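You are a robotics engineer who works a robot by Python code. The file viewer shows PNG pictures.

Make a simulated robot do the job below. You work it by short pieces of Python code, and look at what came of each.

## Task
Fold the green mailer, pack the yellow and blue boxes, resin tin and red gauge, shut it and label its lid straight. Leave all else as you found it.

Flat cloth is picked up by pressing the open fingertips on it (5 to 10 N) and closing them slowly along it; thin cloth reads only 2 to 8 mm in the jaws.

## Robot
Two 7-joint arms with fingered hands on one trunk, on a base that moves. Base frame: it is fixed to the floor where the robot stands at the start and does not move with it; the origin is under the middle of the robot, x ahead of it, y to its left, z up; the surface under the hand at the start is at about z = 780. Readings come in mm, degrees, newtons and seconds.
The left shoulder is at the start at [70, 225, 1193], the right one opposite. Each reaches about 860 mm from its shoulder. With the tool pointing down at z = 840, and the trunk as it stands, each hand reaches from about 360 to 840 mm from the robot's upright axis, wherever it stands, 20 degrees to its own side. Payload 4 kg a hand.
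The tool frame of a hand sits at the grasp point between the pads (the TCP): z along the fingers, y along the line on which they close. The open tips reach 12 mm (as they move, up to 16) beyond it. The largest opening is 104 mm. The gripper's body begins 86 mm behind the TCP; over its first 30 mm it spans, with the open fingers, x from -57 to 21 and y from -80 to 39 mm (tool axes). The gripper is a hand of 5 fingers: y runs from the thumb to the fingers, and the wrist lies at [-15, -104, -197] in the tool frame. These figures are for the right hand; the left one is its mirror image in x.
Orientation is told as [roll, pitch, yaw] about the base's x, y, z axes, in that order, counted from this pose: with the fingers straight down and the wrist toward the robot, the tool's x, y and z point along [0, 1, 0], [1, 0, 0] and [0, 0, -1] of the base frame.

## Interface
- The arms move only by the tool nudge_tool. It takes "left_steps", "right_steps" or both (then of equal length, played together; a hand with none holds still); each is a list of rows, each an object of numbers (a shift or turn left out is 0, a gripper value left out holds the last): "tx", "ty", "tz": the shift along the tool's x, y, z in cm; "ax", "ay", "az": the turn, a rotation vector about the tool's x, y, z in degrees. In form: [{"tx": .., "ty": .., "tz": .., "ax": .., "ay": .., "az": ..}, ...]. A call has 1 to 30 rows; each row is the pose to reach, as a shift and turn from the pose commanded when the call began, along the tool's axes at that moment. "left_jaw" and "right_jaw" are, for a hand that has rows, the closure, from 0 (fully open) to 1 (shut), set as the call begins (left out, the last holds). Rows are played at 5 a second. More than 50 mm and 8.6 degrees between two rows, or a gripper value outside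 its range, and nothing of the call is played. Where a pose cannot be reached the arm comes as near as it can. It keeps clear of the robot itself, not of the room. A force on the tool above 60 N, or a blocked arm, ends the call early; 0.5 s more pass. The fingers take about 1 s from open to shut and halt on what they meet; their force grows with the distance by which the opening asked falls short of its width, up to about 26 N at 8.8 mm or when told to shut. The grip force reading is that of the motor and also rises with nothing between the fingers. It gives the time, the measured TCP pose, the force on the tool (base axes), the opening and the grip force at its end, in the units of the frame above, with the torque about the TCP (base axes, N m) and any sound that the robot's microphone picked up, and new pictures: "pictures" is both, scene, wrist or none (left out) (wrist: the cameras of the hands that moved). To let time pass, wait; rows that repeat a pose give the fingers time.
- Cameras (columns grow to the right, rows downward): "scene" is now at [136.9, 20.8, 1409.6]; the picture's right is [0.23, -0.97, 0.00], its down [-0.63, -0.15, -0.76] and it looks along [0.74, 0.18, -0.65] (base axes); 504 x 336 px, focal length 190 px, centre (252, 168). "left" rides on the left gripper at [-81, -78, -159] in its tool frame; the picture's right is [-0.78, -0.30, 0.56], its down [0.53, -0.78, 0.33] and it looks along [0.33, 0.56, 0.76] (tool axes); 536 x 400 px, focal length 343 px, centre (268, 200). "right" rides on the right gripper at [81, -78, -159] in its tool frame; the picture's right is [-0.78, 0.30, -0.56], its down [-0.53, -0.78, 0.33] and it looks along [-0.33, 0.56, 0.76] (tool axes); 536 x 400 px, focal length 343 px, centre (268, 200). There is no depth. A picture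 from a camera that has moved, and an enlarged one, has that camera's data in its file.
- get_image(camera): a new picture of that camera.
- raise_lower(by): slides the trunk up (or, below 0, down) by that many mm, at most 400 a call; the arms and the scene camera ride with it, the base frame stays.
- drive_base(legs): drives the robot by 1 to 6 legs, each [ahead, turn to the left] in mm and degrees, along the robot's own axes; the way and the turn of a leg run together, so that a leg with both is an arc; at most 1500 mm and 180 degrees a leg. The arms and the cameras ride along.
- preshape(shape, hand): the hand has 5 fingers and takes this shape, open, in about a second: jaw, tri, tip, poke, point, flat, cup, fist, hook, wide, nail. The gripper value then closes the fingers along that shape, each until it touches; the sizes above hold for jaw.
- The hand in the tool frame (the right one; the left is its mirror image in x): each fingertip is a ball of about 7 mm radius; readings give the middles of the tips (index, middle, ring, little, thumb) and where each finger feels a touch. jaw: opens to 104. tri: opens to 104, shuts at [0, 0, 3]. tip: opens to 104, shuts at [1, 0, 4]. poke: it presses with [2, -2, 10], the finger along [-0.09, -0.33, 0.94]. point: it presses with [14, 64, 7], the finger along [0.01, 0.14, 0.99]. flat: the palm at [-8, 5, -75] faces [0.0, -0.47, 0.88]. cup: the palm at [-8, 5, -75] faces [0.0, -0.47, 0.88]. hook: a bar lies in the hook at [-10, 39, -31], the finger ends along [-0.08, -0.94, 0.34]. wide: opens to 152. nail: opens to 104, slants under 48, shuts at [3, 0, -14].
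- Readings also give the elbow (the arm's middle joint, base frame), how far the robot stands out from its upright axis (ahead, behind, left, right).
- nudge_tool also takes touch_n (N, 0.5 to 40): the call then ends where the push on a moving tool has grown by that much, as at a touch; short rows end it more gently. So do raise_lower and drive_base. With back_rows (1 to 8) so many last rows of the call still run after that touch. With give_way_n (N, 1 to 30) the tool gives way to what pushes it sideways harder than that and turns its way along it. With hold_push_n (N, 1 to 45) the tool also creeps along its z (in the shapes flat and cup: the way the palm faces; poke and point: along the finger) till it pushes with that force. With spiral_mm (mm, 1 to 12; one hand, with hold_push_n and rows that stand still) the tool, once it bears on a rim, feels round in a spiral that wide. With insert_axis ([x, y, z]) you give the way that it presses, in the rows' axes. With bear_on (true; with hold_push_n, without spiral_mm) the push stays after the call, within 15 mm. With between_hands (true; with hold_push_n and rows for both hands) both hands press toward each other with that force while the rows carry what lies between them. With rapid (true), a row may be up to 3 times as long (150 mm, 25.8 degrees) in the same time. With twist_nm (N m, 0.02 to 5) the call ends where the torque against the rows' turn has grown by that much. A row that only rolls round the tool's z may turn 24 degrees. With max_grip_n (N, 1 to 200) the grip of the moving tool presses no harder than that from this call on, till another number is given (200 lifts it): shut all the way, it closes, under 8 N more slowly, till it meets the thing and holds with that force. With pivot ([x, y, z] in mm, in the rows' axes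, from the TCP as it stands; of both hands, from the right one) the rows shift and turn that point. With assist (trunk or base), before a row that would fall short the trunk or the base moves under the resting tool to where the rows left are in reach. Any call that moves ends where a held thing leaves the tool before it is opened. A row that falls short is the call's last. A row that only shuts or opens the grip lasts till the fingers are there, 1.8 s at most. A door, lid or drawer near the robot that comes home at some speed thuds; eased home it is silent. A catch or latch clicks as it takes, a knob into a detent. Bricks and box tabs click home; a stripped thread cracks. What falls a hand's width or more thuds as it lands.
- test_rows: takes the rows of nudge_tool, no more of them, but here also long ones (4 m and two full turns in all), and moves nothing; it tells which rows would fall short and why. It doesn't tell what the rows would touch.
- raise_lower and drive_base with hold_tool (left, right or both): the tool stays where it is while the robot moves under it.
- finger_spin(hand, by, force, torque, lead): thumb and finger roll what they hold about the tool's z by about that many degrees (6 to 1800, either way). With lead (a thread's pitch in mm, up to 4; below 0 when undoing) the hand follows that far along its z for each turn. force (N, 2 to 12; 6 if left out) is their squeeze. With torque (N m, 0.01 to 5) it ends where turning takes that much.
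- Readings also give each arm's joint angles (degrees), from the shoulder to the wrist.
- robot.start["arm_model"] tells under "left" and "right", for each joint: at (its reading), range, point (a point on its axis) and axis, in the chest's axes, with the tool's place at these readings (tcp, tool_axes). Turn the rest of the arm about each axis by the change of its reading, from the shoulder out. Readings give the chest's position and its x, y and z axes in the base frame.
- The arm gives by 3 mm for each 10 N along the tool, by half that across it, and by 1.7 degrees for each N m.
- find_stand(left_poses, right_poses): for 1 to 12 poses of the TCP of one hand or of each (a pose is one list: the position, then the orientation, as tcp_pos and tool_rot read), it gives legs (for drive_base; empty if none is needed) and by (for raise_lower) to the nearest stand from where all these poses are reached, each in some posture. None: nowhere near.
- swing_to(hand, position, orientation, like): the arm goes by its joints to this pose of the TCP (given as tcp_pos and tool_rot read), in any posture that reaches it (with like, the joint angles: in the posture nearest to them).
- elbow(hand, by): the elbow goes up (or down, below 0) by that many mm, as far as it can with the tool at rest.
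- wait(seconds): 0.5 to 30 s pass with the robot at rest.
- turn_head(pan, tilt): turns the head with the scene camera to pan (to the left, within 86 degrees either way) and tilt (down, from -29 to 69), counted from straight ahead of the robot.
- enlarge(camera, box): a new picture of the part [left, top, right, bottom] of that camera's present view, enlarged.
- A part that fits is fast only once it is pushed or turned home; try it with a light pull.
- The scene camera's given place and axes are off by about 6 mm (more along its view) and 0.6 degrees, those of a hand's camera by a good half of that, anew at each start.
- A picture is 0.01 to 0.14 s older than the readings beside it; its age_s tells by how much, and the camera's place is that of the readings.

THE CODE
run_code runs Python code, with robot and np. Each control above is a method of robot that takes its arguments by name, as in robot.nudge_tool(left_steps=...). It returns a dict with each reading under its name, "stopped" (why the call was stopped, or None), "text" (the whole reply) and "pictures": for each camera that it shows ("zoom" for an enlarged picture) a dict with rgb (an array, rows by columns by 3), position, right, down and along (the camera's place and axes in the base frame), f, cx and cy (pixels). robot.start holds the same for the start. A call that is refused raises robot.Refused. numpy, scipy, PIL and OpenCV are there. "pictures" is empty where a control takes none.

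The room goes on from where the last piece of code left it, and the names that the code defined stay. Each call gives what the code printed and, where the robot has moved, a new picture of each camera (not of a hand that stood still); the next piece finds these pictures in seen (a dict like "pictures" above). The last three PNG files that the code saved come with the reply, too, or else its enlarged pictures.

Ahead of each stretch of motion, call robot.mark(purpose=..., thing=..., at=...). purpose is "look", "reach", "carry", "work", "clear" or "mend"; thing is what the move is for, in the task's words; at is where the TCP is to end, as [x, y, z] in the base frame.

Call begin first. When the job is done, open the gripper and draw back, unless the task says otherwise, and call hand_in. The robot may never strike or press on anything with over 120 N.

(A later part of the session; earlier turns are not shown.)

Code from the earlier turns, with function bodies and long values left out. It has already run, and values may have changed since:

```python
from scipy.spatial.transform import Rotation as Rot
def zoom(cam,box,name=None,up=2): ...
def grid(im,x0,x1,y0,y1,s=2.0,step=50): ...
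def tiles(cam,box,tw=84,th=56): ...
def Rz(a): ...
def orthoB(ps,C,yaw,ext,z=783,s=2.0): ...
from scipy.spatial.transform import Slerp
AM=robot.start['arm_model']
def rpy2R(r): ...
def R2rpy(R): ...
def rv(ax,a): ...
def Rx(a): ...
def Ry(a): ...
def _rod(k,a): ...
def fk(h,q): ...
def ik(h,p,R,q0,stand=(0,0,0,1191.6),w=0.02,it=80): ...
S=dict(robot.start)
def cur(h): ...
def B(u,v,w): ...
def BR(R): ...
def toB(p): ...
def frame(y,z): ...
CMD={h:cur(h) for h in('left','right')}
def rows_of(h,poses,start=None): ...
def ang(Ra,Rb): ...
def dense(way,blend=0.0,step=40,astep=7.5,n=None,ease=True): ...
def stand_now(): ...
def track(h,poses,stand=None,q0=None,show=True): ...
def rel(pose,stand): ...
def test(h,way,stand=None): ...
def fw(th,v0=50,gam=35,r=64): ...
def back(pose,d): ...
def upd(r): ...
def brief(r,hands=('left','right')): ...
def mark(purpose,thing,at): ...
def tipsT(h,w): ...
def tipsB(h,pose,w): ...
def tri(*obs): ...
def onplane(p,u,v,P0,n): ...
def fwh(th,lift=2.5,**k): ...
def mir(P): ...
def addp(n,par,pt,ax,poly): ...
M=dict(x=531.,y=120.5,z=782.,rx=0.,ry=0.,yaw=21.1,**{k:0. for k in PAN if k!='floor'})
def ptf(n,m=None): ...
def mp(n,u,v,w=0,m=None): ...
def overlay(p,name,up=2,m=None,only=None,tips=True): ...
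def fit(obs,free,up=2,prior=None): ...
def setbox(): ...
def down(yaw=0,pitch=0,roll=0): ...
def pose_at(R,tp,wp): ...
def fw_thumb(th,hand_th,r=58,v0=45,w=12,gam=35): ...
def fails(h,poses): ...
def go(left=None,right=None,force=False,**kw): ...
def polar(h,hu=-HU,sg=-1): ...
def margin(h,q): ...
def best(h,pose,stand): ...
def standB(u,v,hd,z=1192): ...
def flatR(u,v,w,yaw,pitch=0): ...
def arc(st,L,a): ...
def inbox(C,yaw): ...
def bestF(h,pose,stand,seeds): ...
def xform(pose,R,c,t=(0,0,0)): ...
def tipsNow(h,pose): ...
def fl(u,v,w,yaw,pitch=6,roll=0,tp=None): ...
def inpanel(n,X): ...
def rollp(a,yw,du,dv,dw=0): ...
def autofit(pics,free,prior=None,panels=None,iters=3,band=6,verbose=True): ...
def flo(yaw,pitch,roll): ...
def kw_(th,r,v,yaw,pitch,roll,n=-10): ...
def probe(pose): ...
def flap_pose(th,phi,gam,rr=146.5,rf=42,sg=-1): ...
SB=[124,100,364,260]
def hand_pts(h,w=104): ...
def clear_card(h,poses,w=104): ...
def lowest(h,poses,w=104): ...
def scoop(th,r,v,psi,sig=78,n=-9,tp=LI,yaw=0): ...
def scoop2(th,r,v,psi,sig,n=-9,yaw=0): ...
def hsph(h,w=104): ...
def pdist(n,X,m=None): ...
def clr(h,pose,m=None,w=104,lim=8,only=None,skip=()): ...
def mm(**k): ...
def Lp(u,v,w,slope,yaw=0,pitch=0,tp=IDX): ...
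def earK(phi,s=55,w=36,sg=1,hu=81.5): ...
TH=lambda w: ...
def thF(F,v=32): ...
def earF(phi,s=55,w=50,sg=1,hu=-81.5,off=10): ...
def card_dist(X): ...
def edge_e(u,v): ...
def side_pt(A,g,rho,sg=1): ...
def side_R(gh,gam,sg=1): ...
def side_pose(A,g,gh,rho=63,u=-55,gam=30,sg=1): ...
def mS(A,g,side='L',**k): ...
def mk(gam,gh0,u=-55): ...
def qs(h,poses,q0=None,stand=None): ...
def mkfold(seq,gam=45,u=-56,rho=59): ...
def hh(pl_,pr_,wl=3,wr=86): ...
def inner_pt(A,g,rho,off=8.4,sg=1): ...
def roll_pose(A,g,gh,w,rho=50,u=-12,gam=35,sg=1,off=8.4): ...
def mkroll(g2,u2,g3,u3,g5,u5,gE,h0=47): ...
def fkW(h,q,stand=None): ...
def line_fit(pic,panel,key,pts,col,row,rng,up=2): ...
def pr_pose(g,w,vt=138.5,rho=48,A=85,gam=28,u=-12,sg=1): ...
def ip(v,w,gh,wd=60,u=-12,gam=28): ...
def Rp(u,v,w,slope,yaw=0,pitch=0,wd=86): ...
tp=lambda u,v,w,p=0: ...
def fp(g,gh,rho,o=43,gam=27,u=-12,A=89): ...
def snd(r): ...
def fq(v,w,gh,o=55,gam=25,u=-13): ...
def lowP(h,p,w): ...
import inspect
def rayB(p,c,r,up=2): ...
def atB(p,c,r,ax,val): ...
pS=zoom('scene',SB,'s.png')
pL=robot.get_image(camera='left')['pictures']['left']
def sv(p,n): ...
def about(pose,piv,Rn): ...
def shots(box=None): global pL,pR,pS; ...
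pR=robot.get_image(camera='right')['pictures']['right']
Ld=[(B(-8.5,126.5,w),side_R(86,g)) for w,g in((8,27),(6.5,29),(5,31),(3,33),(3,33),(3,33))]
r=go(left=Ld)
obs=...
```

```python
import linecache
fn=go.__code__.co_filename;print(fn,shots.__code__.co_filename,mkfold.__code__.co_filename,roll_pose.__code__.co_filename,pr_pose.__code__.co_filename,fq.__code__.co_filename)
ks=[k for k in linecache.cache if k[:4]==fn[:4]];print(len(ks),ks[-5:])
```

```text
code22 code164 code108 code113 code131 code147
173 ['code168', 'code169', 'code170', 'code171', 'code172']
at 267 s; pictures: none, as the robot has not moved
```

```python
M.update(K=85,F=83.7)
def mind(h,pose,m,n,w):
    N,P,Rr=hsph(h,w);X=pose[0]+P@pose[1].T;d,Q=pdist(n,X,m);return (d-Rr).min()
eK=[(20,32,54,37,14,15),(45,42,52,38,7,8),(70,50,52,40,1,0),(95,53,52,43,-4,-5),(120,55,52,45,-8,-6),(144,55,52,46,-12,-6)]
wK=[CMD['right'],Rp(97,-128,60,37,22,20)]
for phi,s,w,sl,yw,pt in eK:
    p=Rp(*earK(phi,s,w,-1,hu=86),sl,yw,pt);wK.append(p)
    print(phi,tipsB('right',p,86)[[0,3,4]].round(0).tolist(),clr('right',p,mm(eKR=phi),w=86,lim=12))
def lidpt(L,r=90,s=25,d=20,K=85,off=8.4): return toB(mp('dR',158.5+r,-115.5-s,off,mm(K=K,lid=L,dR=d)))
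wU=[wK[-1],Rp(30,-118,62,42,-12,-6),Rp(18,-140,110,28,-25,-4),Rp(28,-142,152,15,-40,0)]
for p,phi in zip(wU[1:],(100,90,90)): print('up',clr('right',p,mm(eKR=phi),w=86,lim=12))
wL=[]
for L,d,sl in[(17,30,10),(5,22,15),(-8,15,22),(-21,10,28),(-34,5,34)]:
    p=Rp(*lidpt(L,d=d),sl,-52,0);wL.append(p);print(L,lidpt(L,d=d).round(),clr('right',p,mm(eKR=90,lid=L,dR=d),w=86,lim=12))
fK=dense(wK,step=26,blend=0.4);print(len(fK),fails('right',fK))
```

```text
20 [[83.0, -156.0, 54.0], [101.0, -197.0, 27.0], [-9.0, -184.0, 24.0]] eKR:I -0(134,-155)
45 [[62.0, -159.0, 52.0], [71.0, -203.0, 25.0], [-35.0, -176.0, 34.0]] eKR:I 0(130,-165)
70 [[42.0, -148.0, 52.0], [43.0, -194.0, 26.0], [-58.0, -155.0, 48.0]] eKR:I 0(128,-173)
95 [[32.0, -127.0, 52.0], [27.0, -174.0, 29.0], [-68.0, -125.0, 57.0]] F:T1 12(-140,-130) eFR:T2 8(-152,-142) eKR:I -0(127,-176)
120 [[34.0, -103.0, 52.0], [25.0, -150.0, 30.0], [-65.0, -94.0, 59.0]] F:T2 9(-154,-110) eFR:T2 11(-160,-116) eKR:I -0(127,-178)
144 [[47.0, -84.0, 52.0], [35.0, -130.0, 31.0], [-52.0, -68.0, 59.0]] eKR:I -0(128,-178)
up F:T2 6(-163,-119) eFR:T2 8(-163,-118) eKR:I -4(137,-180)
up 
up 
17 [  50. -133.  162.] dR:I -0(248,-140)
5 [  71. -136.  168.] dR:I 0(248,-140)
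-8 [  94. -137.  169.] dR:M -0(231,-143)
-21 [ 116. -139.  165.] dR:M -2(232,-144)
-34 [ 137. -140.  155.] dR:R -5(217,-153)
10 None
at 267 s; pictures: scene
```

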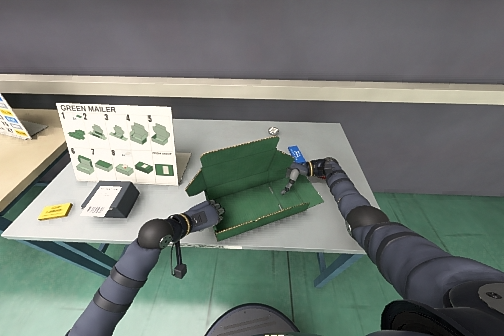

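```python
wK=wK[:-1]+[Rp(*earK(130,55,52,-1,hu=86),46,-10,-8)]
wU=[wK[-1],Rp(35,-122,68,42,-12,-10),Rp(28,-145,112,28,-25,-8),Rp(24,-142,152,14,-44,0)]
for p in wU: print(clr('right',p,mm(eKR=90),w=86,lim=10))
fK=dense(wK,step=24,blend=0.4);fU=dense(wU,step=34,blend=0.4)
mark('work','green mailer rear right ear',fK[-1][0])
r=go(right=fK+fU);print(snd(r))
shots()
```

```text
eKR:M1 -9(135,-176)
eKR:I -7(143,-175)


t 271.6 stopped: None
   right_force: [-0.7, -1.0, 0.4]
   right_wrist_torque: [0.02, 0.02, -0.03]
   right_grip_width: 84.4
   right_grasp_force: 0.1
   right_fingertips: [[5.1, 50.9, 3.7], [-10.9, 50.0, 4.1], [-28.4, 50.9, -1.0], [-41.9, 48.3, -14.9], [0.3, -51.6, 2.6]]
   right_touch: [-, [-7.4, 66.6, -9.3], -, -, -]
   right_joint angles: [-16.2, 8.3, 4.4, 126.0, 39.2, -36.2, 53.3]
   right joints allow a turn about the tool's z of: [130.0, -320.0]
   right tcpB [ -13.7 -110.2  146. ] cmd err [ 1.3  0.2 -0.9] 0.8
[]
at 272 s; pictures: scene, right, left, s.png, r.png, l.png
```

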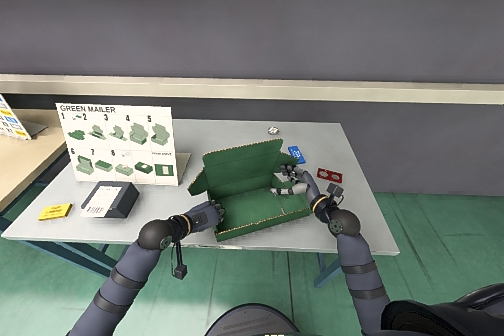

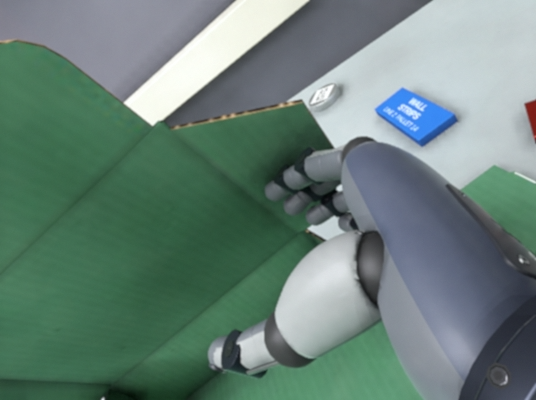

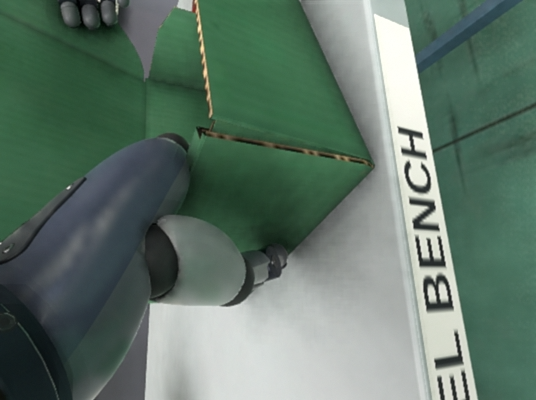

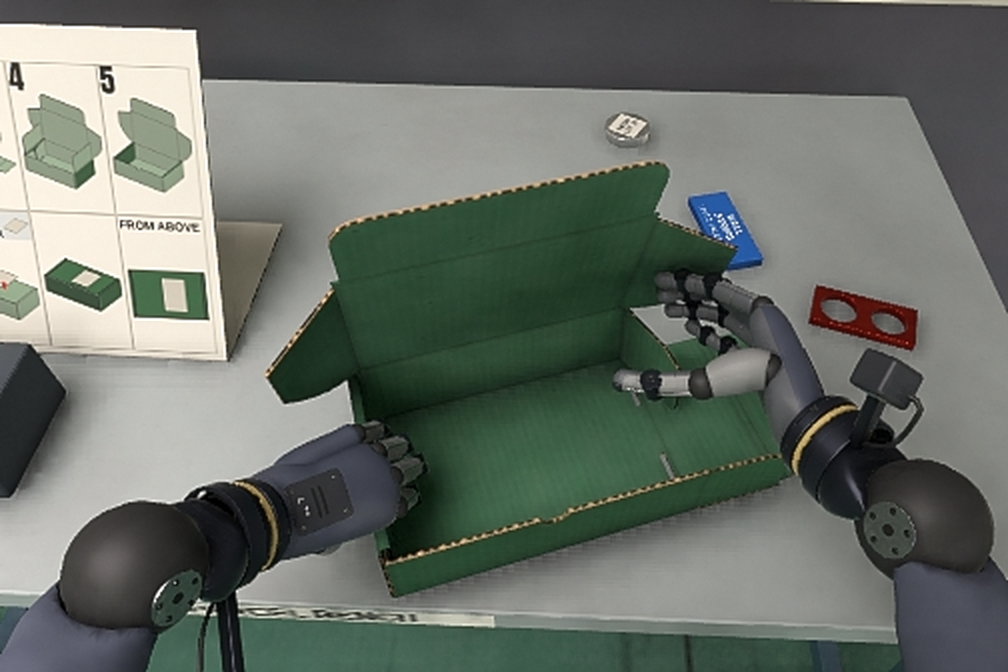

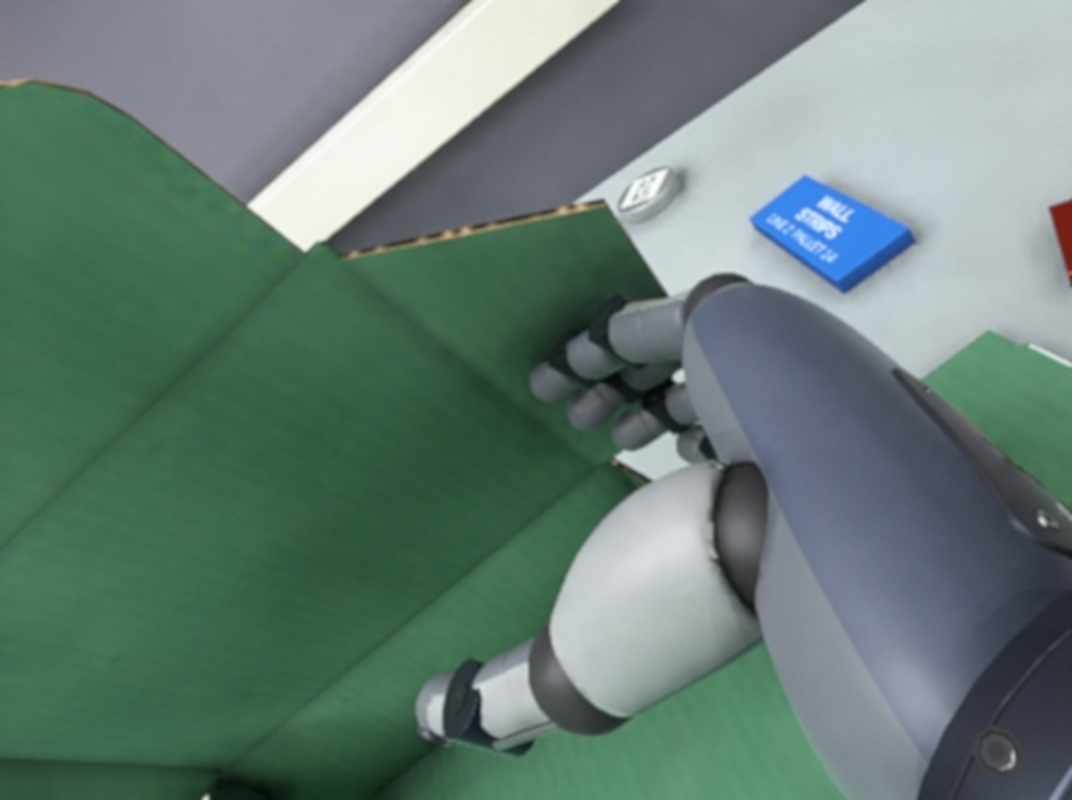

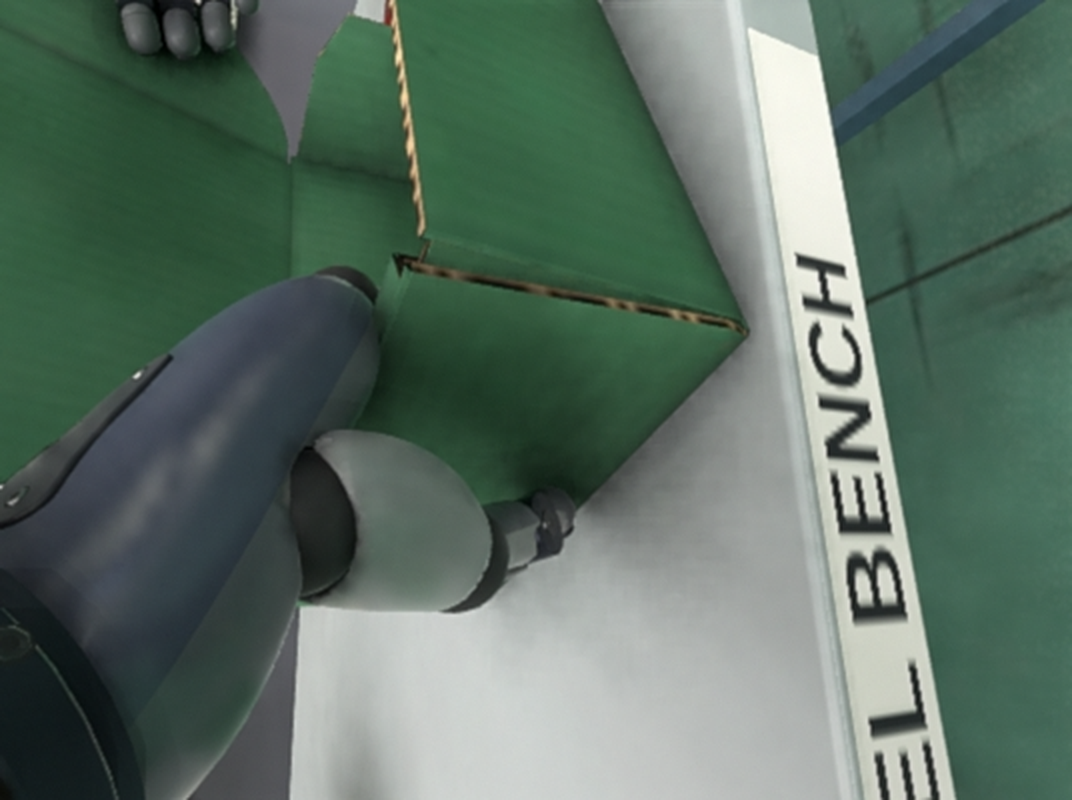

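```python
M['eKR']=75
obs=[(pL,'floor',(-82.5,125.5,-1),748,332),(pL,'F',(-158.5,122,0),422,230),(pL,'K',(158.5,-122,0),293,160),
(pS,'floor',(-82.5,125.5,-1),394,597),(pS,'F',(-158.5,122,0),388,562),(pS,'floor',(27,-120,1.4),639,406),(pS,'floor',(-27,-120,1.4),663,454),(pS,'F',(-158.5,11,0),541,521),
(pS,'K',(158.5,-122,0),627,309),(pS,'lid',(318,-115.5,0),657,214),(pS,'lid',(318,115.5,0),334,283),(pS,'dR',(287.5,-183,0),738,251),(pS,'dL',(287.5,183,0),267,375),(pS,'dL',(227,183,0),284,402),(pS,'tuck',(384,-102,0),665,164),(pS,'eKR',(152.5,-175,0),666,347),(pS,'eKR',(88,-200,0),676,407),
(pR,'K',(158.5,-122,0),614,463),(pR,'dR',(287.5,-183,0),604,203),(pR,'lid',(318,-115.5,0),326,244),(pR,'iR',(76,-285,0),990,331)]
fit(obs,['x','y','yaw','F','K','eKR','lid','tuck','dL','dR']);setbox()
overlay(pR,'r.png');overlay(pS,'s.png')
print(tipsNow('right',cur('right')).round(0),tipsNow('left',cur('left')).round(0),toB(CMD['left'][0]))
```

```text
{'x': 527.4, 'y': 142.6, 'yaw': 31.8, 'F': 83.8, 'K': 90.2, 'eKR': 71.1, 'lid': 15.9, 'tuck': 1.7, 'dL': 35.7, 'dR': 26.0} res mm [4.1 1.9 0.9 1.9 1.7 2.4 0.7 0.5 2.3 1.5 1.5 1.  1.2 1.6 1.5 0.7 1.6 2.  1.  3.3 2.5]
[[  44. -134.  150.]
 [  40. -136.  134.]
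 [  35. -143.  118.]
 [  22. -155.  109.]
 [ -36.  -69.  146.]] [[ -5. 113.  16.]
 [  9. 112.  24.]
 [ 22. 112.  34.]
 [ 29. 110.  53.]
 [ -4. 133.  17.]] [ -2.3 136.5   3. ]
at 272 s; pictures: r.png, s.png
```

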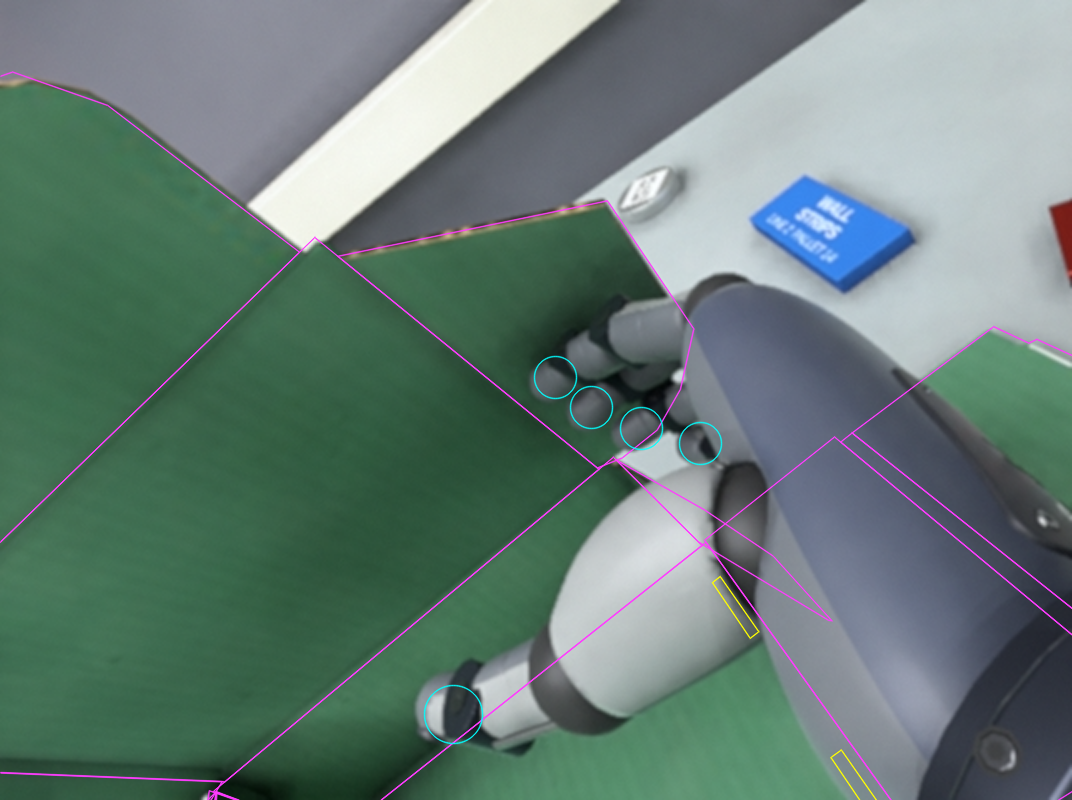

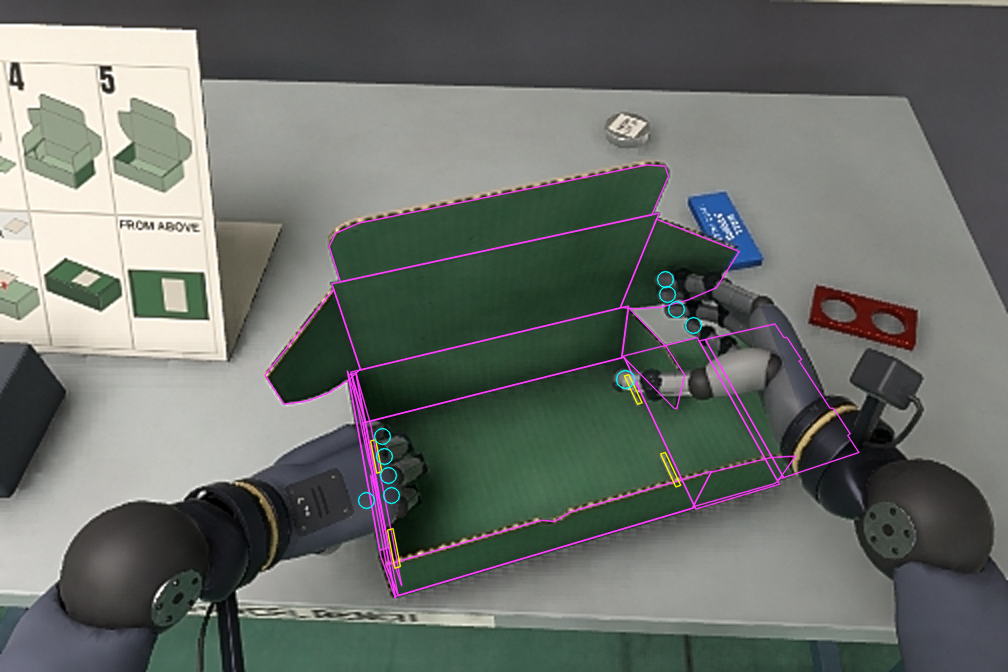

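```python
wL=[CMD['right']]
for L,d,sl,K_,r_ in[(12,24,12,89,92),(3,20,14,87,108),(-9,15,20,85,112),(-22,10,26,84,112),(-35,6,32,84,112)]:
    p=Rp(*lidpt(L,r=r_,s=22,d=d,K=K_),sl,-50,0);wL.append(p);print(L,lidpt(L,r=r_,s=22,d=d,K=K_).round(),clr('right',p,mm(K=K_,lid=L,dR=d),w=86,lim=12))
fL=dense(wL,step=16,blend=0.4)
mark('work','green mailer lid',fL[-1][0])
r=go(left=[CMD['left']],right=fL[:6],max_grip_n=26);print(snd(r),len(fL))
pS=zoom('scene',SB,'s.png')
```

```text
12 [  49. -132.  166.] dR:I -0(250,-137)
3 [  70. -133.  186.] dR:I 0(266,-137)
-9 [ 102. -135.  190.] dR:M -1(253,-140)
-22 [ 131. -136.  183.] dR:R -4(238,-148)
-35 [ 155. -137.  169.] dR:R -7(239,-150)
t 273.3 stopped: None
   left_force: [4.0, 4.1, 27.6]
   left_wrist_torque: [-1.29, 1.46, 0.05]
   left_grip_width: 14.5
   left_grasp_force: 25.7
   left_fingertips: [[-5.8, 20.3, 2.8], [10.2, 23.7, 2.6], [27.9, 25.4, 0.7], [41.6, 28.0, -12.7], [-1.4, 0.9, 0.8]]
   left_touch: [[-5.9, 15.1, 3.3], [12.4, 18.1, 2.0], [27.3, 19.7, 0.4], -, [-1.0, 7.4, 1.2]]
   left_joint angles: [3.4, 24.6, -29.8, 118.7, 32.0, -57.1, -50.0]
   right_force: [-0.2, 0.4, 1.0]
   right_wrist_torque: [0.03, 0.02, 0.03]
   right_grip_width: 85.8
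   right_grasp_force: 0.0
   right_fingertips: [[7.1, 49.5, 3.6], [-10.9, 50.0, 4.1], [-28.4, 50.9, -1.0], [-41.9, 48.3, -14.9], [0.3, -51.6, 2.6]]
   right_touch: [[2.1, 56.2, 10.3], -, -, -, -]
   right_joint angles: [-0.6, 6.7, -5.3, 125.1, 5.7, -50.6, 79.6]
   left joints allow a turn about the tool's z of: [240.0, -50.0]
   right joints allow a turn about the tool's z of: [40.0, -320.0]
   left tcpB [ -3.6 134.7  18.6] cmd err [-1.2 -1.8 15.6] 3.0
   right tcpB [  70.6 -100.5  182.4] cmd err [ 2.  -1.  -2.2] 0.8
[] 10
at 273 s; pictures: scene, right, s.png
```

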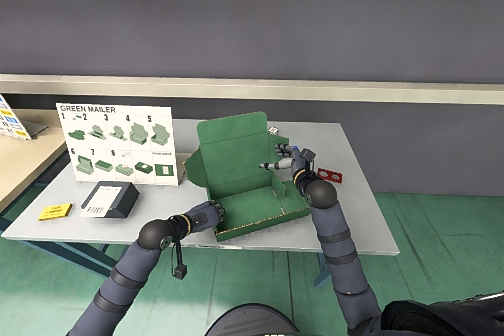

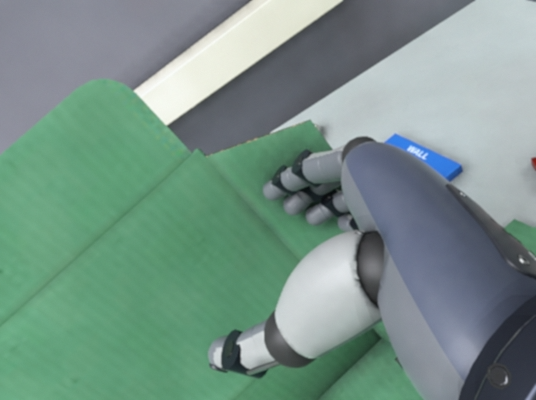

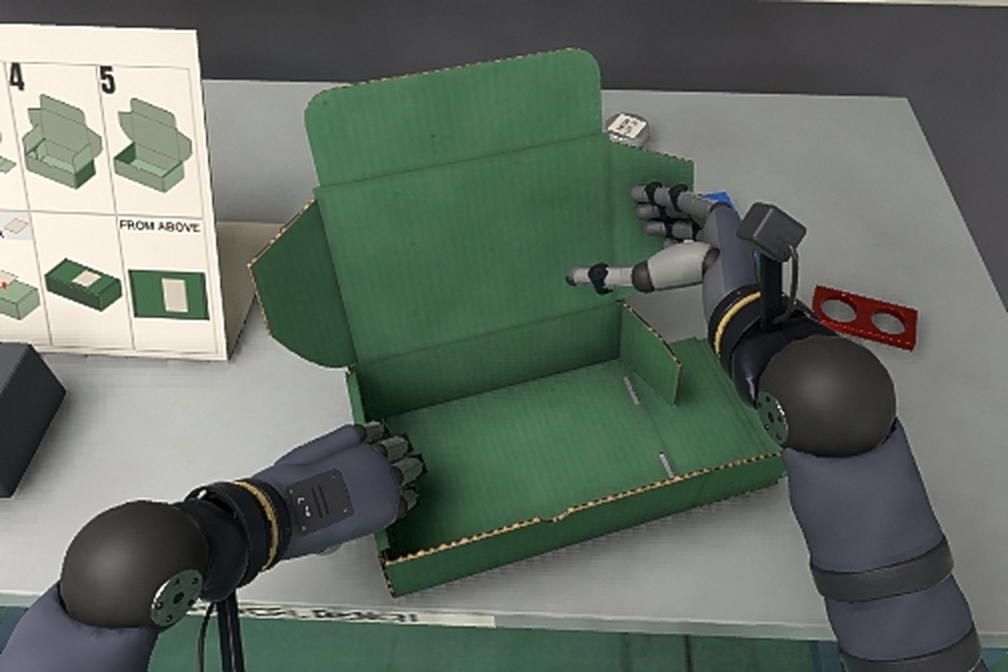

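```python
def touchpose(h,pose,m,n,w,dirB):
    d=BR(np.eye(3))@np.array(dirB,float);p=pose
    for _ in range(4): p=(p[0]+d*mind(h,p,m,n,w),p[1])
    return p
wF=[]
for phi,s,sl,yw in[(0,55,48,-32),(25,55,48,-28),(50,55,48,-20),(75,55,48,-10),(100,55,48,0),(130,55,48,8)]:
    m=mm(eFR=phi,K=85,lid=-15,dR=20);f=np.radians(phi)
    p=Rp(*earF(phi,s,48,-1,hu=-87,off=9),sl,yw,0,wd=0)
    p=touchpose('right',p,m,'eFR',0,(np.cos(f),np.sin(f),0));wF.append(p)
    print(phi,tipsB('right',p,0)[[0,3,4]].round(0).tolist(),clr('right',p,m,w=0,lim=12))
f0=(wF[0][0]+BR(np.eye(3))@[-14,0,0],wF[0][1]);f1=(f0[0]+BR(np.eye(3))@[-6,0,52],f0[1])
mid=Rp(10,-170,140,40,-42,0,wd=30)
for p in(mid,f1,f0): print(clr('right',p,mm(K=85,lid=-15),w=20,lim=15))
ret=dense([fL[-1],mid,f1,f0],step=42,blend=0.6)
print(len(ret),fails('right',fL[6:]+ret+dense([f0]+wF,step=24,blend=0.4)))
```

```text
0 [[-99.0, -179.0, 48.0], [-125.0, -220.0, 29.0], [-114.0, -175.0, 45.0]] eFR:I1 -0(-146,-197)
25 [[-71.0, -177.0, 48.0], [-94.0, -219.0, 29.0], [-86.0, -175.0, 45.0]] eFR:I 0(-126,-178)
50 [[-50.0, -165.0, 48.0], [-67.0, -211.0, 29.0], [-65.0, -165.0, 45.0]] eFR:I 0(-124,-178)
75 [[-36.0, -146.0, 48.0], [-44.0, -193.0, 29.0], [-51.0, -148.0, 45.0]] eFR:I 0(-122,-177)
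100 [[-31.0, -122.0, 48.0], [-31.0, -171.0, 29.0], [-45.0, -127.0, 45.0]] eFR:I 0(-122,-177)
130 [[-37.0, -97.0, 48.0], [-30.0, -145.0, 29.0], [-50.0, -104.0, 45.0]] eFR:T -0(-121,-163)


eFR:I1 7(-141,-195)
9 None
at 273 s; pictures: scene
```

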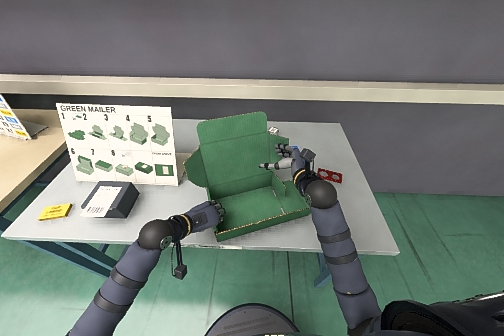

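```python
f1=(f0[0]+BR(np.eye(3))@[-12,0,62],f0[1]);f0=(wF[0][0]+BR(np.eye(3))@[-17,0,0],wF[0][1])
ret=dense([fL[-1],mid,f1,f0],step=40,blend=0.45)
for p in ret[3:]: print(clr('right',p,mm(K=85,lid=-15),w=5,lim=10))
r=go(right=fL[6:]);print(snd(r))
mark('reach','green mailer front right ear',f0[0])
r=go(right=ret,rj=0.96)
shots()
```

```text
t 274.7 stopped: None
   right_force: [-1.5, -1.3, 0.9]
   right_wrist_torque: [-0.05, -0.06, -0.06]
   right_grip_width: 85.4
   right_grasp_force: 0.0
   right_fingertips: [[6.2, 50.0, 3.1], [-11.3, 50.8, 3.7], [-28.4, 50.9, -1.0], [-41.9, 48.3, -14.9], [0.3, -51.6, 2.6]]
   right_touch: [[9.8, 55.3, 9.8], [-6.7, 52.4, 12.0], -, -, -]
   right_joint angles: [12.3, 13.0, -13.1, 115.6, 1.9, -61.3, 84.4]
   right joints allow a turn about the tool's z of: [70.0, -340.0]
   right tcpB [ 118.3 -104.   163.6] cmd err [-0.2 -2.2 -2.4] 0.9
[]
t 277.1 stopped: None
   right_force: [0.2, -1.3, -0.2]
   right_wrist_torque: [0.01, 0.0, 0.0]
   right_grip_width: 5.0
   right_grasp_force: 0.0
   right_fingertips: [[6.7, 6.4, 3.7], [-11.3, 6.4, 1.7], [-27.6, 10.4, -0.2], [-42.0, 11.2, -12.2], [0.2, -4.7, 0.3]]
   right_joint angles: [-39.5, 39.2, 8.3, 132.4, 30.4, -36.5, 62.5]
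   right joints allow a turn about the tool's z of: [120.0, -320.0]
   right tcpB [-126.4 -178.4   46.6] cmd err [-1.   1.8  0.4] 0.7
at 277 s; pictures: scene, right, s.png, r.png, l.png
```

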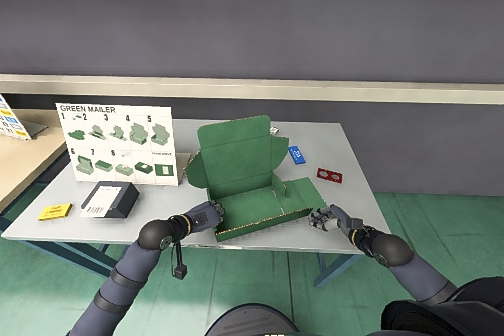

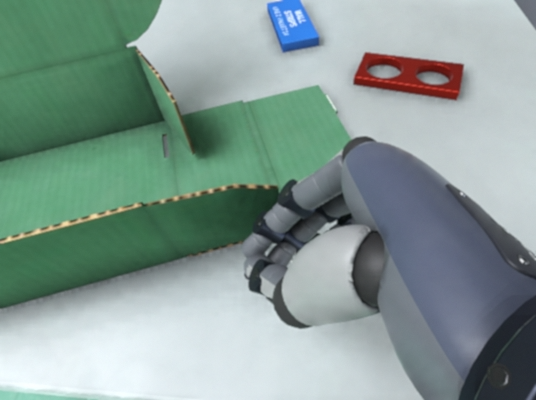

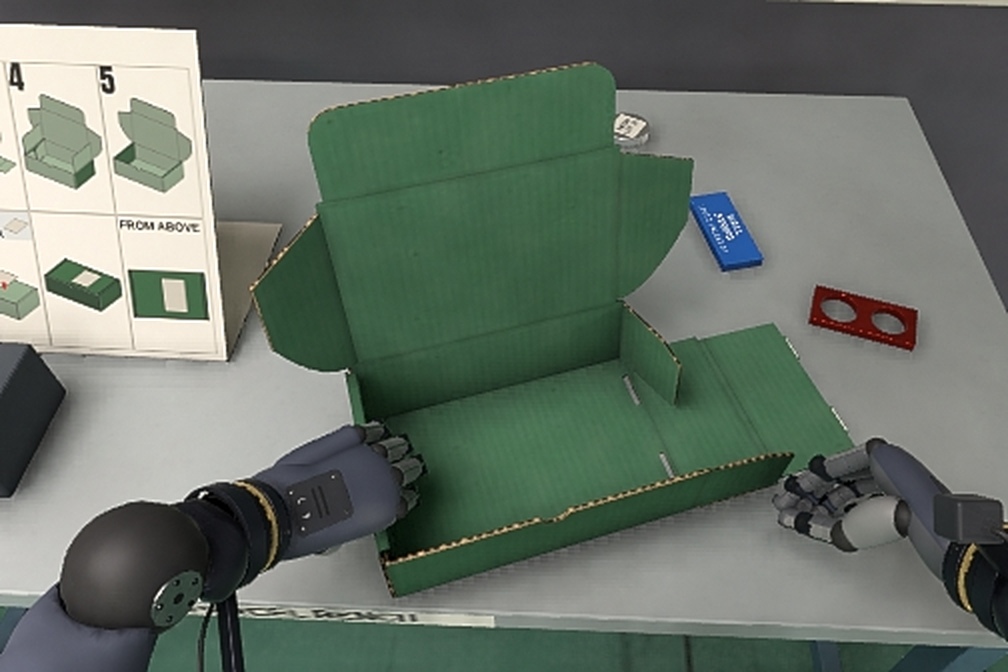

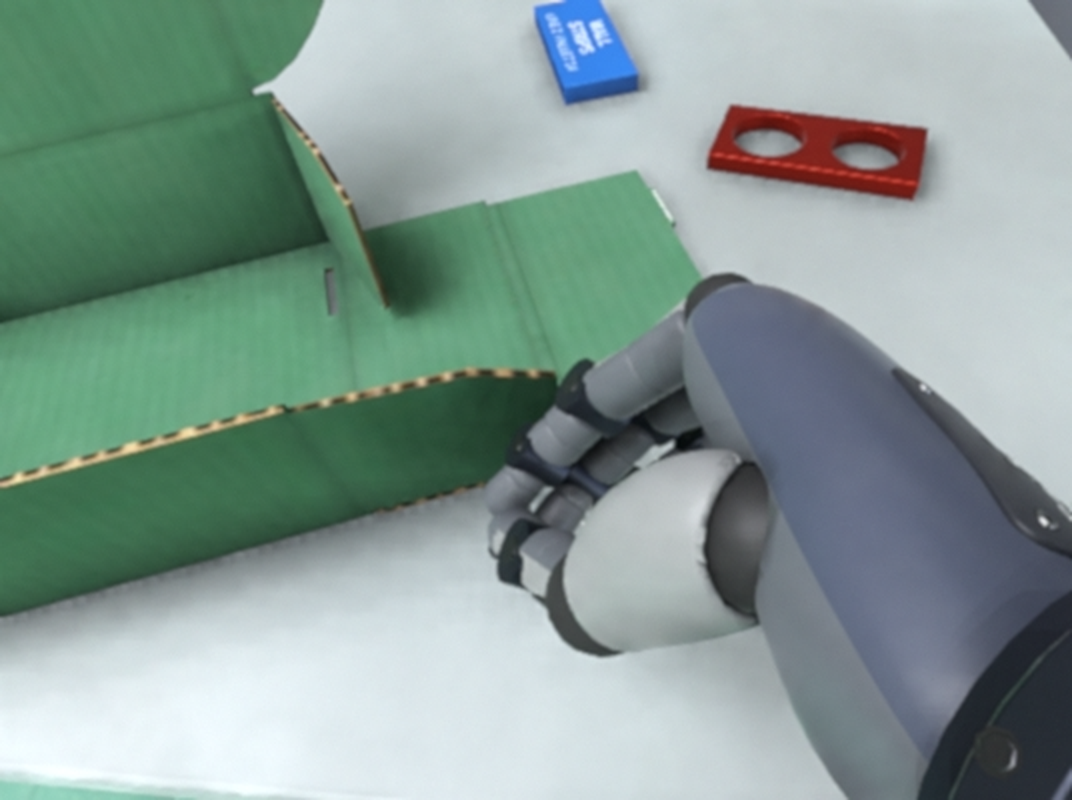

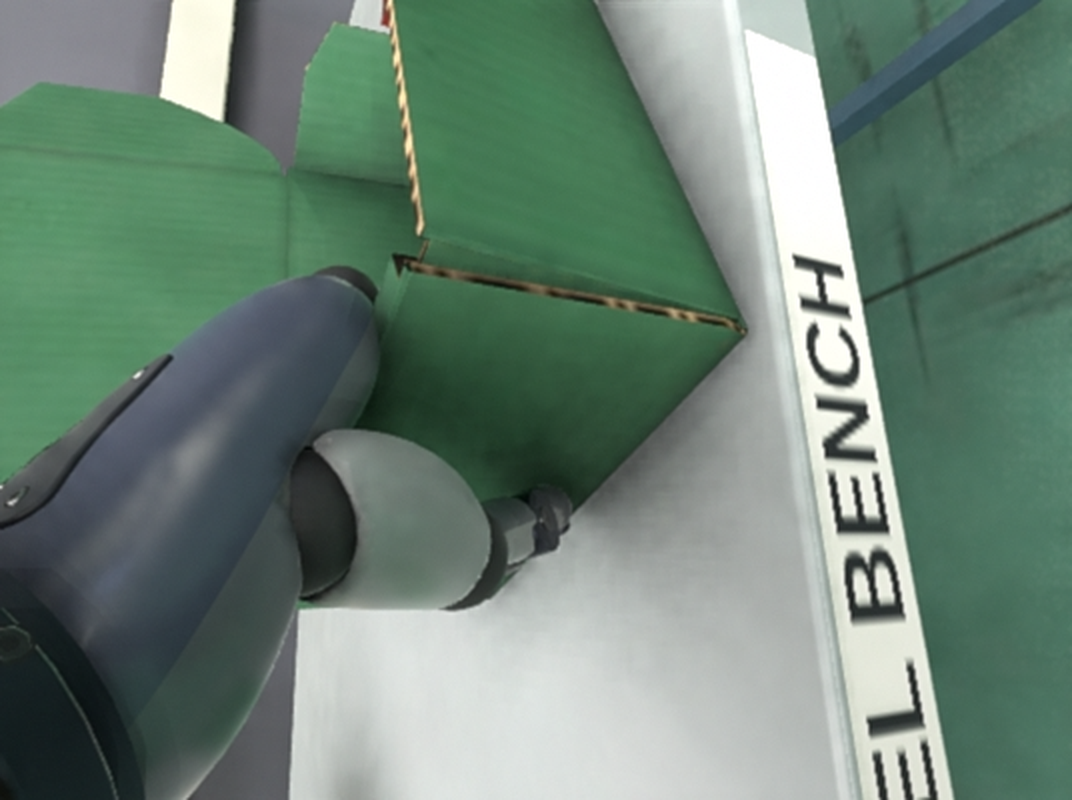

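```python
obs=[(pL,'floor',(-82.5,125.5,-1),746,332),(pL,'F',(-158.5,122,0),421,230),(pL,'K',(158.5,-122,0),288,174),
(pS,'floor',(-82.5,125.5,-1),394,597),(pS,'F',(-158.5,122,0),388,562),(pS,'floor',(27,-120,1.4),637,404),(pS,'floor',(-27,-120,1.4),663,454),(pS,'F',(-158.5,11,0),541,520),
(pS,'K',(158.5,-122,0),623,301),(pS,'lid',(318,-115.5,0),618,146),(pS,'lid',(318,115.5,0),316,204),(pS,'dR',(287.5,-183,0),692,159),(pS,'dL',(287.5,183,0),252,288),(pS,'dL',(227,183,0),274,348),(pS,'tuck',(384,-102,0),604,67),(pS,'eKR',(140,-200,0),679,366),(pS,'eKR',(88,-200,0),676,404),(pS,'iR',(76,-285,0),774,323),
(pR,'K',(158.5,-122,0),273,95),(pR,'iR',(76,-285,0),637,171),(pR,'oR',(83,-203.5,0),486,202),(pR,'floor',(60,-120,1.4),329,269),(pR,'floor',(27,-120,1.4),334,315),(pR,'eKR',(88,-200,0),387,305),(pR,'F',(-158.5,-122,0),283,409),(pR,'eFR',(-140,-200,0),555,375)]
fit(obs,['x','y','yaw','F','K','eKR','eFR','lid','tuck','dL','dR']);setbox()
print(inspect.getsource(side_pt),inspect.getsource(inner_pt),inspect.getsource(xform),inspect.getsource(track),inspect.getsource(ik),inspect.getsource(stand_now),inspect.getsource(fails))
```

```text
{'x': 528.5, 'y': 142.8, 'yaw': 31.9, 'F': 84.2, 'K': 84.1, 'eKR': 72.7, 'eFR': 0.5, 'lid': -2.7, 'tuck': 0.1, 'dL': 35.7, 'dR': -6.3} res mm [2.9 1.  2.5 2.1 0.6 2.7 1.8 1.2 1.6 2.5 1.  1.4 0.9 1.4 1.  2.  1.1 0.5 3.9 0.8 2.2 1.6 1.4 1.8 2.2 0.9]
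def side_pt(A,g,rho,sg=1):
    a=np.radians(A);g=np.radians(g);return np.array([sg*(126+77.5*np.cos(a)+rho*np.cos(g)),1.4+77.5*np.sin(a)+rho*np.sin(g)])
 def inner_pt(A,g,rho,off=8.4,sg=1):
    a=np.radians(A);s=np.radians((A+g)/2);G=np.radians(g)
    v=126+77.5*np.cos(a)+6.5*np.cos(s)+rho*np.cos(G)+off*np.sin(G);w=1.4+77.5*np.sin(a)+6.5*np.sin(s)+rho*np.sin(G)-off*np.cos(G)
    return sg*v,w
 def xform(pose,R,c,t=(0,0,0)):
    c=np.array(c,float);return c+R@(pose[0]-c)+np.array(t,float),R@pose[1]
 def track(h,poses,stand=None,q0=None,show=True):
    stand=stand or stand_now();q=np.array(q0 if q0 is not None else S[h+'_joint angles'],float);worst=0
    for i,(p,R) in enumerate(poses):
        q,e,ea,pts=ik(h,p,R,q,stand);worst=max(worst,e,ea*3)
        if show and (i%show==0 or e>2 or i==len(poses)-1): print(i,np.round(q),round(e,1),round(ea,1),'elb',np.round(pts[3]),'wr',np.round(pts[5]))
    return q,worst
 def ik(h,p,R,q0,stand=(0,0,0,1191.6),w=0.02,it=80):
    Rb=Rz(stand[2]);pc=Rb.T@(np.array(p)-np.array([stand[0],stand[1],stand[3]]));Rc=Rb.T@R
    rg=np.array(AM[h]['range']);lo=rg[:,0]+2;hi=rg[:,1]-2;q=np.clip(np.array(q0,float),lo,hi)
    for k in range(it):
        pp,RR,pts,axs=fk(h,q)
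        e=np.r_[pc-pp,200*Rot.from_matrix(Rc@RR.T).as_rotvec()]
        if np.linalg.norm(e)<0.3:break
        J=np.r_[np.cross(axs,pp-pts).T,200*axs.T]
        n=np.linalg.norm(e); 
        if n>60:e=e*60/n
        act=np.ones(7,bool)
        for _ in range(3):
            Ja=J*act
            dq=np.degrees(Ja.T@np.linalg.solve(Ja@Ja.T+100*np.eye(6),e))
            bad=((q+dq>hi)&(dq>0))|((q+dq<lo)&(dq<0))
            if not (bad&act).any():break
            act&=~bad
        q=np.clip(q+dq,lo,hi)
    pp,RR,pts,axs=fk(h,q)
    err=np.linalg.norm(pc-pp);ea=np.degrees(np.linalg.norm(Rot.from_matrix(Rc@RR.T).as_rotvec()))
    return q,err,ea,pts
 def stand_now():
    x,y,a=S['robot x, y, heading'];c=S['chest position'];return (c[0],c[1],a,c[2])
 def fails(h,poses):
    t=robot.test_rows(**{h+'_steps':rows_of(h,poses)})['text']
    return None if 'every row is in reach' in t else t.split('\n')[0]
at 277 s; pictures: none, as the robot has not moved
```

```python
wF=[]
for phi,s,sl,yw in[(0,55,48,-32),(25,55,48,-28),(50,55,48,-20),(75,55,48,-10),(100,55,48,0),(132,55,48,8)]:
    m=mm(eFR=phi);f=np.radians(phi)
    p=Rp(*earF(phi,s,48,-1,hu=-87,off=9),sl,yw,0,wd=0)
    wF.append(touchpose('right',p,m,'eFR',0,(np.cos(f),np.sin(f),0)))
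fF=dense([CMD['right']]+wF,step=24,blend=0.4)
uax=BR(np.eye(3))[:,0]
def tiltR(th): return Rot.from_rotvec(-np.radians(th)*uax).as_matrix()
EDGE=B(0,127.4,0)
def mtilt(th,**k):
    o=EDGE+tiltR(th)@(np.array([M['x'],M['y'],782])-EDGE);return mm(x=o[0],y=o[1],z=o[2],rx=-th,**k)
th=6.5;mt=mtilt(th,eFR=73)
G=(mp('iR',-56,-262.5,0,mt),side_R(42,42,-1));print(toB(G[0]).round(1),clr('right',G,mt,w=40,lim=14))
def off(p,du=0,dv=0,dw=0): return (p[0]+BR(np.eye(3))@np.array([du,dv,dw],float),p[1])
Gp=off(G,-30,-34,10);print(clr('right',Gp,mt,w=40,lim=20))
o1=Rp(-42,-150,66,48,6,0,wd=0)
sl_=Slerp([0,1],Rot.from_matrix([o1[1],G[1]]))
o2=(B(-70,-235,112),sl_(0.4).as_matrix());o3=(B(-98,-305,92),sl_(0.85).as_matrix())
print(ang(o1[1],G[1]))
out=dense([wF[-1],o1,o2,o3,Gp],step=40,blend=0.5,astep=8)
for p in out: print(toB(p[0]).round(),clr('right',p,mt,w=40,lim=12))
q,_=track('right',fF+out+[G],show=4)
seq=[(0,50,62),(0,70,74),(0,90,88),(0,104,98),(14,114,106),(28,123,114),(43,132,121),(58,140,128),(72,146,133),(84,150,137)]
fo=[side_pose(A,g,gh,gam=42,u=-56,rho=59,sg=-1) for A,g,gh in seq]
q,_=track('right',dense([G]+fo),q0=q,show=2)
for s,p in zip(seq,fo): print(s,toB(p[0]).round(),clr('right',p,mS(s[0],s[1],'R',eFR=max(73,min(90,s[0]+10)),eKR=max(73,min(90,s[0]+10))),w=3,lim=12,skip=('iR',)),hh(cur('left'),p,14,3))
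print(AM['right']['range'])
```

```text
[ -56.  -259.8   45.5] iR:T2 10(-70,-295) table:cam 6
iR:I 19(-88,-276) table:cam 16
93.27228864201913
[ -45. -121.   52.] floor:M 3(-17,-126) F:T 4(-100,-127) eFR:T -8(-100,-135) eKR:M2 7(109,-217) oR:L -8(-12,-161)
[ -48. -154.   64.] eFR:I -1(-108,-190) oR:L 0(-16,-195) sR:L 3(-16,-195) iR:L1 8(-13,-202)
[ -53. -172.   74.] 
[ -57. -188.   83.] 
[ -61. -204.   93.] 
[ -66. -219.  102.] 
[ -70. -234.  110.] 
[ -75. -247.  108.] 
[ -80. -260.  105.] 
[ -85. -272.  101.] 
[ -90. -285.   98.] 
[ -95. -297.   94.] 
[ -95. -302.   84.] 
[ -89. -297.   65.] 
[ -86. -294.   56.] 
0 [-36.  40.   7. 131.  31. -37.  62.] 0.0 0.0 elb [ -62. -438. -216.] wr [ 232. -339. -229.]
4 [ -5.  58. -20. 115.  61. -31.  42.] 0.1 0.0 elb [  73. -501. -182.] wr [ 341. -352. -229.]
8 [  9.  58. -31. 109.  87. -37.  14.] 0.0 0.0 elb [ 115. -500. -177.] wr [ 384. -350. -223.]
12 [-12.  65.  -7. 109. 117. -34. -32.] 0.0 0.0 elb [  59. -524. -141.] wr [ 351. -437. -203.]
16 [-21.  50.  15. 100. 128. -55. -76.] 0.0 0.0 elb [  15. -481. -202.] wr [ 323. -506. -228.]
20 [ -13.   41.   19.   82.  133.  -81. -112.] 0.0 0.0 elb [  35. -448. -242.] wr [ 319. -566. -287.]
23 [  -3.   35.   12.   73.  129.  -85. -127.] 0.0 0.0 elb [  77. -416. -270.] wr [ 359. -525. -339.]
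0 [  -4.   35.   11.   77.  127.  -82. -127.] 0.0 0.0 elb [  71. -419. -268.] wr [ 359. -519. -327.]
2 [  -9.   39.   11.   90.  117.  -72. -124.] 0.0 0.0 elb [  51. -434. -255.] wr [ 355. -490. -281.]
4 [ -12.   44.    8.  105.  104.  -62. -116.] 0.0 0.0 elb [  39. -454. -236.] wr [ 349. -443. -230.]
6 [ -12.   49.    1.  116.   85.  -55. -103.] 0.1 0.0 elb [  44. -473. -217.] wr [ 342. -387. -196.]
8 [ -6.  51.  -9. 126.  60. -59. -85.] 0.1 0.0 elb [  69. -478. -213.] wr [ 333. -323. -164.]
10 [  7.  45. -23. 134.  39. -77. -74.] 0.1 0.0 elb [ 118. -455. -233.] wr [ 323. -247. -129.]
12 [ 20.  33. -42. 136.  19. -99. -69.] 0.1 0.0 elb [ 182. -392. -262.] wr [ 311. -150. -118.]
13 [  23.   29.  -47.  134.   13. -104.  -69.] 0.0 0.0 elb [ 196. -371. -268.] wr [ 307. -122. -120.]
(0, 50, 62) [ -56. -241.   47.]  I2-I2 317
(0, 70, 74) [ -56. -224.   57.]  I2-I2 292
(0, 90, 88) [ -56. -204.   60.]  I2-M2 265
(0, 104, 98) [ -56. -189.   59.]  I2-L2 241
(14, 114, 106) [ -56. -177.   74.] eFR:I2 11(-167,-136) I2-L2 221
(28, 123, 114) [ -56. -162.   87.] F:I2 9(-176,-128) eFR:I1 7(-168,-144) I2-L2 198
(43, 132, 121) [ -56. -143.   98.] eFR:I 5(-165,-158) I2-L2 174
(58, 140, 128) [ -56. -122.  105.]  I2-L2 148
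(72, 146, 133) [ -56. -101.  108.]  I2-L2 124
(84, 150, 137) [-56. -83. 108.]  I2-L2 103
[[-66.0, 170.0], [-23.0, 147.0], [-147.0, 147.0], [2.0, 144.0], [-164.0, 164.0], [-115.0, 115.0], [-172.0, 172.0]]
at 277 s; pictures: none, as the robot has not moved
```

```python
th=8.0;mt=mtilt(th,eFR=73)
G=(mp('iR',-56,-262.5,0,mt),side_R(42,40,-1));Gp=off(G,-30,-34,8)
sl_=Slerp([0,1],Rot.from_matrix([o1[1],G[1]]))
o2=(B(-70,-235,116),sl_(0.45).as_matrix());o3=(B(-98,-305,98),sl_(0.9).as_matrix())
out=dense([wF[-1],o1,o2,o3,Gp],step=40,blend=0.5,astep=8)
L0=CMD['left']
n=len(out)-2;ths=[0,0,0]+list(th*(1-np.cos(np.linspace(0,np.pi,8)[1:]))/2);ths+= [th]*(n-len(ths))
Lt=[xform(L0,tiltR(t),EDGE) for t in ths]
for p,t in zip(out[2:],ths): print(round(t,1),toB(p[0]).round(),clr('right',p,mtilt(t,eFR=73),w=42,lim=14))
mark('work','green mailer front right ear',fF[-1][0])
r=go(right=fF+out[:2]);print(snd(r))
mark('reach','green mailer right side panel',Gp[0])
r=go(left=Lt,right=out[2:],rj=0.6);print(snd(r))
shots()
```

```text
0 [ -53. -173.   75.] eFR:I 13(-154,-194)
0 [ -57. -188.   85.] 
0 [ -61. -203.   95.] 
0.4 [ -65. -218.  105.] 
1.5 [ -70. -233.  114.] 
3.1 [ -75. -247.  113.] 
4.9 [ -80. -260.  110.] 
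6.5 [ -85. -274.  106.] 
7.6 [ -91. -287.  103.] 
8.0 [ -96. -300.   99.] 
8.0 [ -91. -298.   78.] 
8.0 [ -86. -293.   64.] 
t 279.6 stopped: None
   right_force: [-0.1, 0.4, -1.0]
   right_wrist_torque: [0.02, 0.05, 0.0]
   right_grip_width: 4.1
   right_grasp_force: 0.1
   right_fingertips: [[6.2, 9.6, 4.2], [-10.2, 8.4, 3.4], [-27.6, 10.4, -0.2], [-42.0, 11.2, -12.2], [1.0, -11.0, 3.3]]
   right_joint angles: [3.4, 62.0, -23.3, 108.4, 94.2, -37.9, 7.7]
   right joints allow a turn about the tool's z of: [160.0, -170.0]
   right tcpB [ -50.2 -157.6   64.1] cmd err [-1.4 -1.6 -0.6] 0.6
[]
t 282.4 stopped: None
   left_force: [1.4, 4.1, 27.8]
   left_wrist_torque: [-1.07, 1.43, -0.14]
   left_grip_width: 14.4
   left_grasp_force: 25.9
   left_fingertips: [[-5.8, 20.3, 2.8], [10.2, 23.7, 2.6], [27.9, 25.4, 0.7], [41.6, 28.0, -12.7], [-0.1, 2.2, 1.4]]
   left_touch: [[-5.5, 15.6, 3.2], [12.4, 18.1, 2.7], [27.4, 19.9, 0.1], [42.9, 23.2, -11.8], [-1.5, 7.4, 1.1]]
   left_joint angles: [0.8, 27.9, -28.3, 117.5, 40.0, -47.3, -52.4]
   right_force: [0.2, -1.2, -0.4]
   right_wrist_torque: [0.01, 0.01, -0.01]
   right_grip_width: 40.4
   right_grasp_force: 0.1
   right_fingertips: [[5.5, 27.4, 3.9], [-11.2, 27.7, 4.2], [-26.5, 27.8, -0.2], [-42.8, 29.4, -11.9], [0.4, -29.5, 3.7]]
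   right_joint angles: [-6.0, 37.7, 16.9, 73.6, 130.4, -89.7, -123.5]
   left joints allow a turn about the tool's z of: [240.0, -50.0]
   right joints allow a turn about the tool's z of: [140.0, -70.0]
   left tcpB [ -6.  135.6  17.6] cmd err [-2.9 -1.6 16. ] 2.4
   right tcpB [ -86.1 -292.    63.1] cmd err [-0.1  0.5 -0.5] 0.5
[]
at 282 s; pictures: scene, right, left, s.png, r.png, l.png
```

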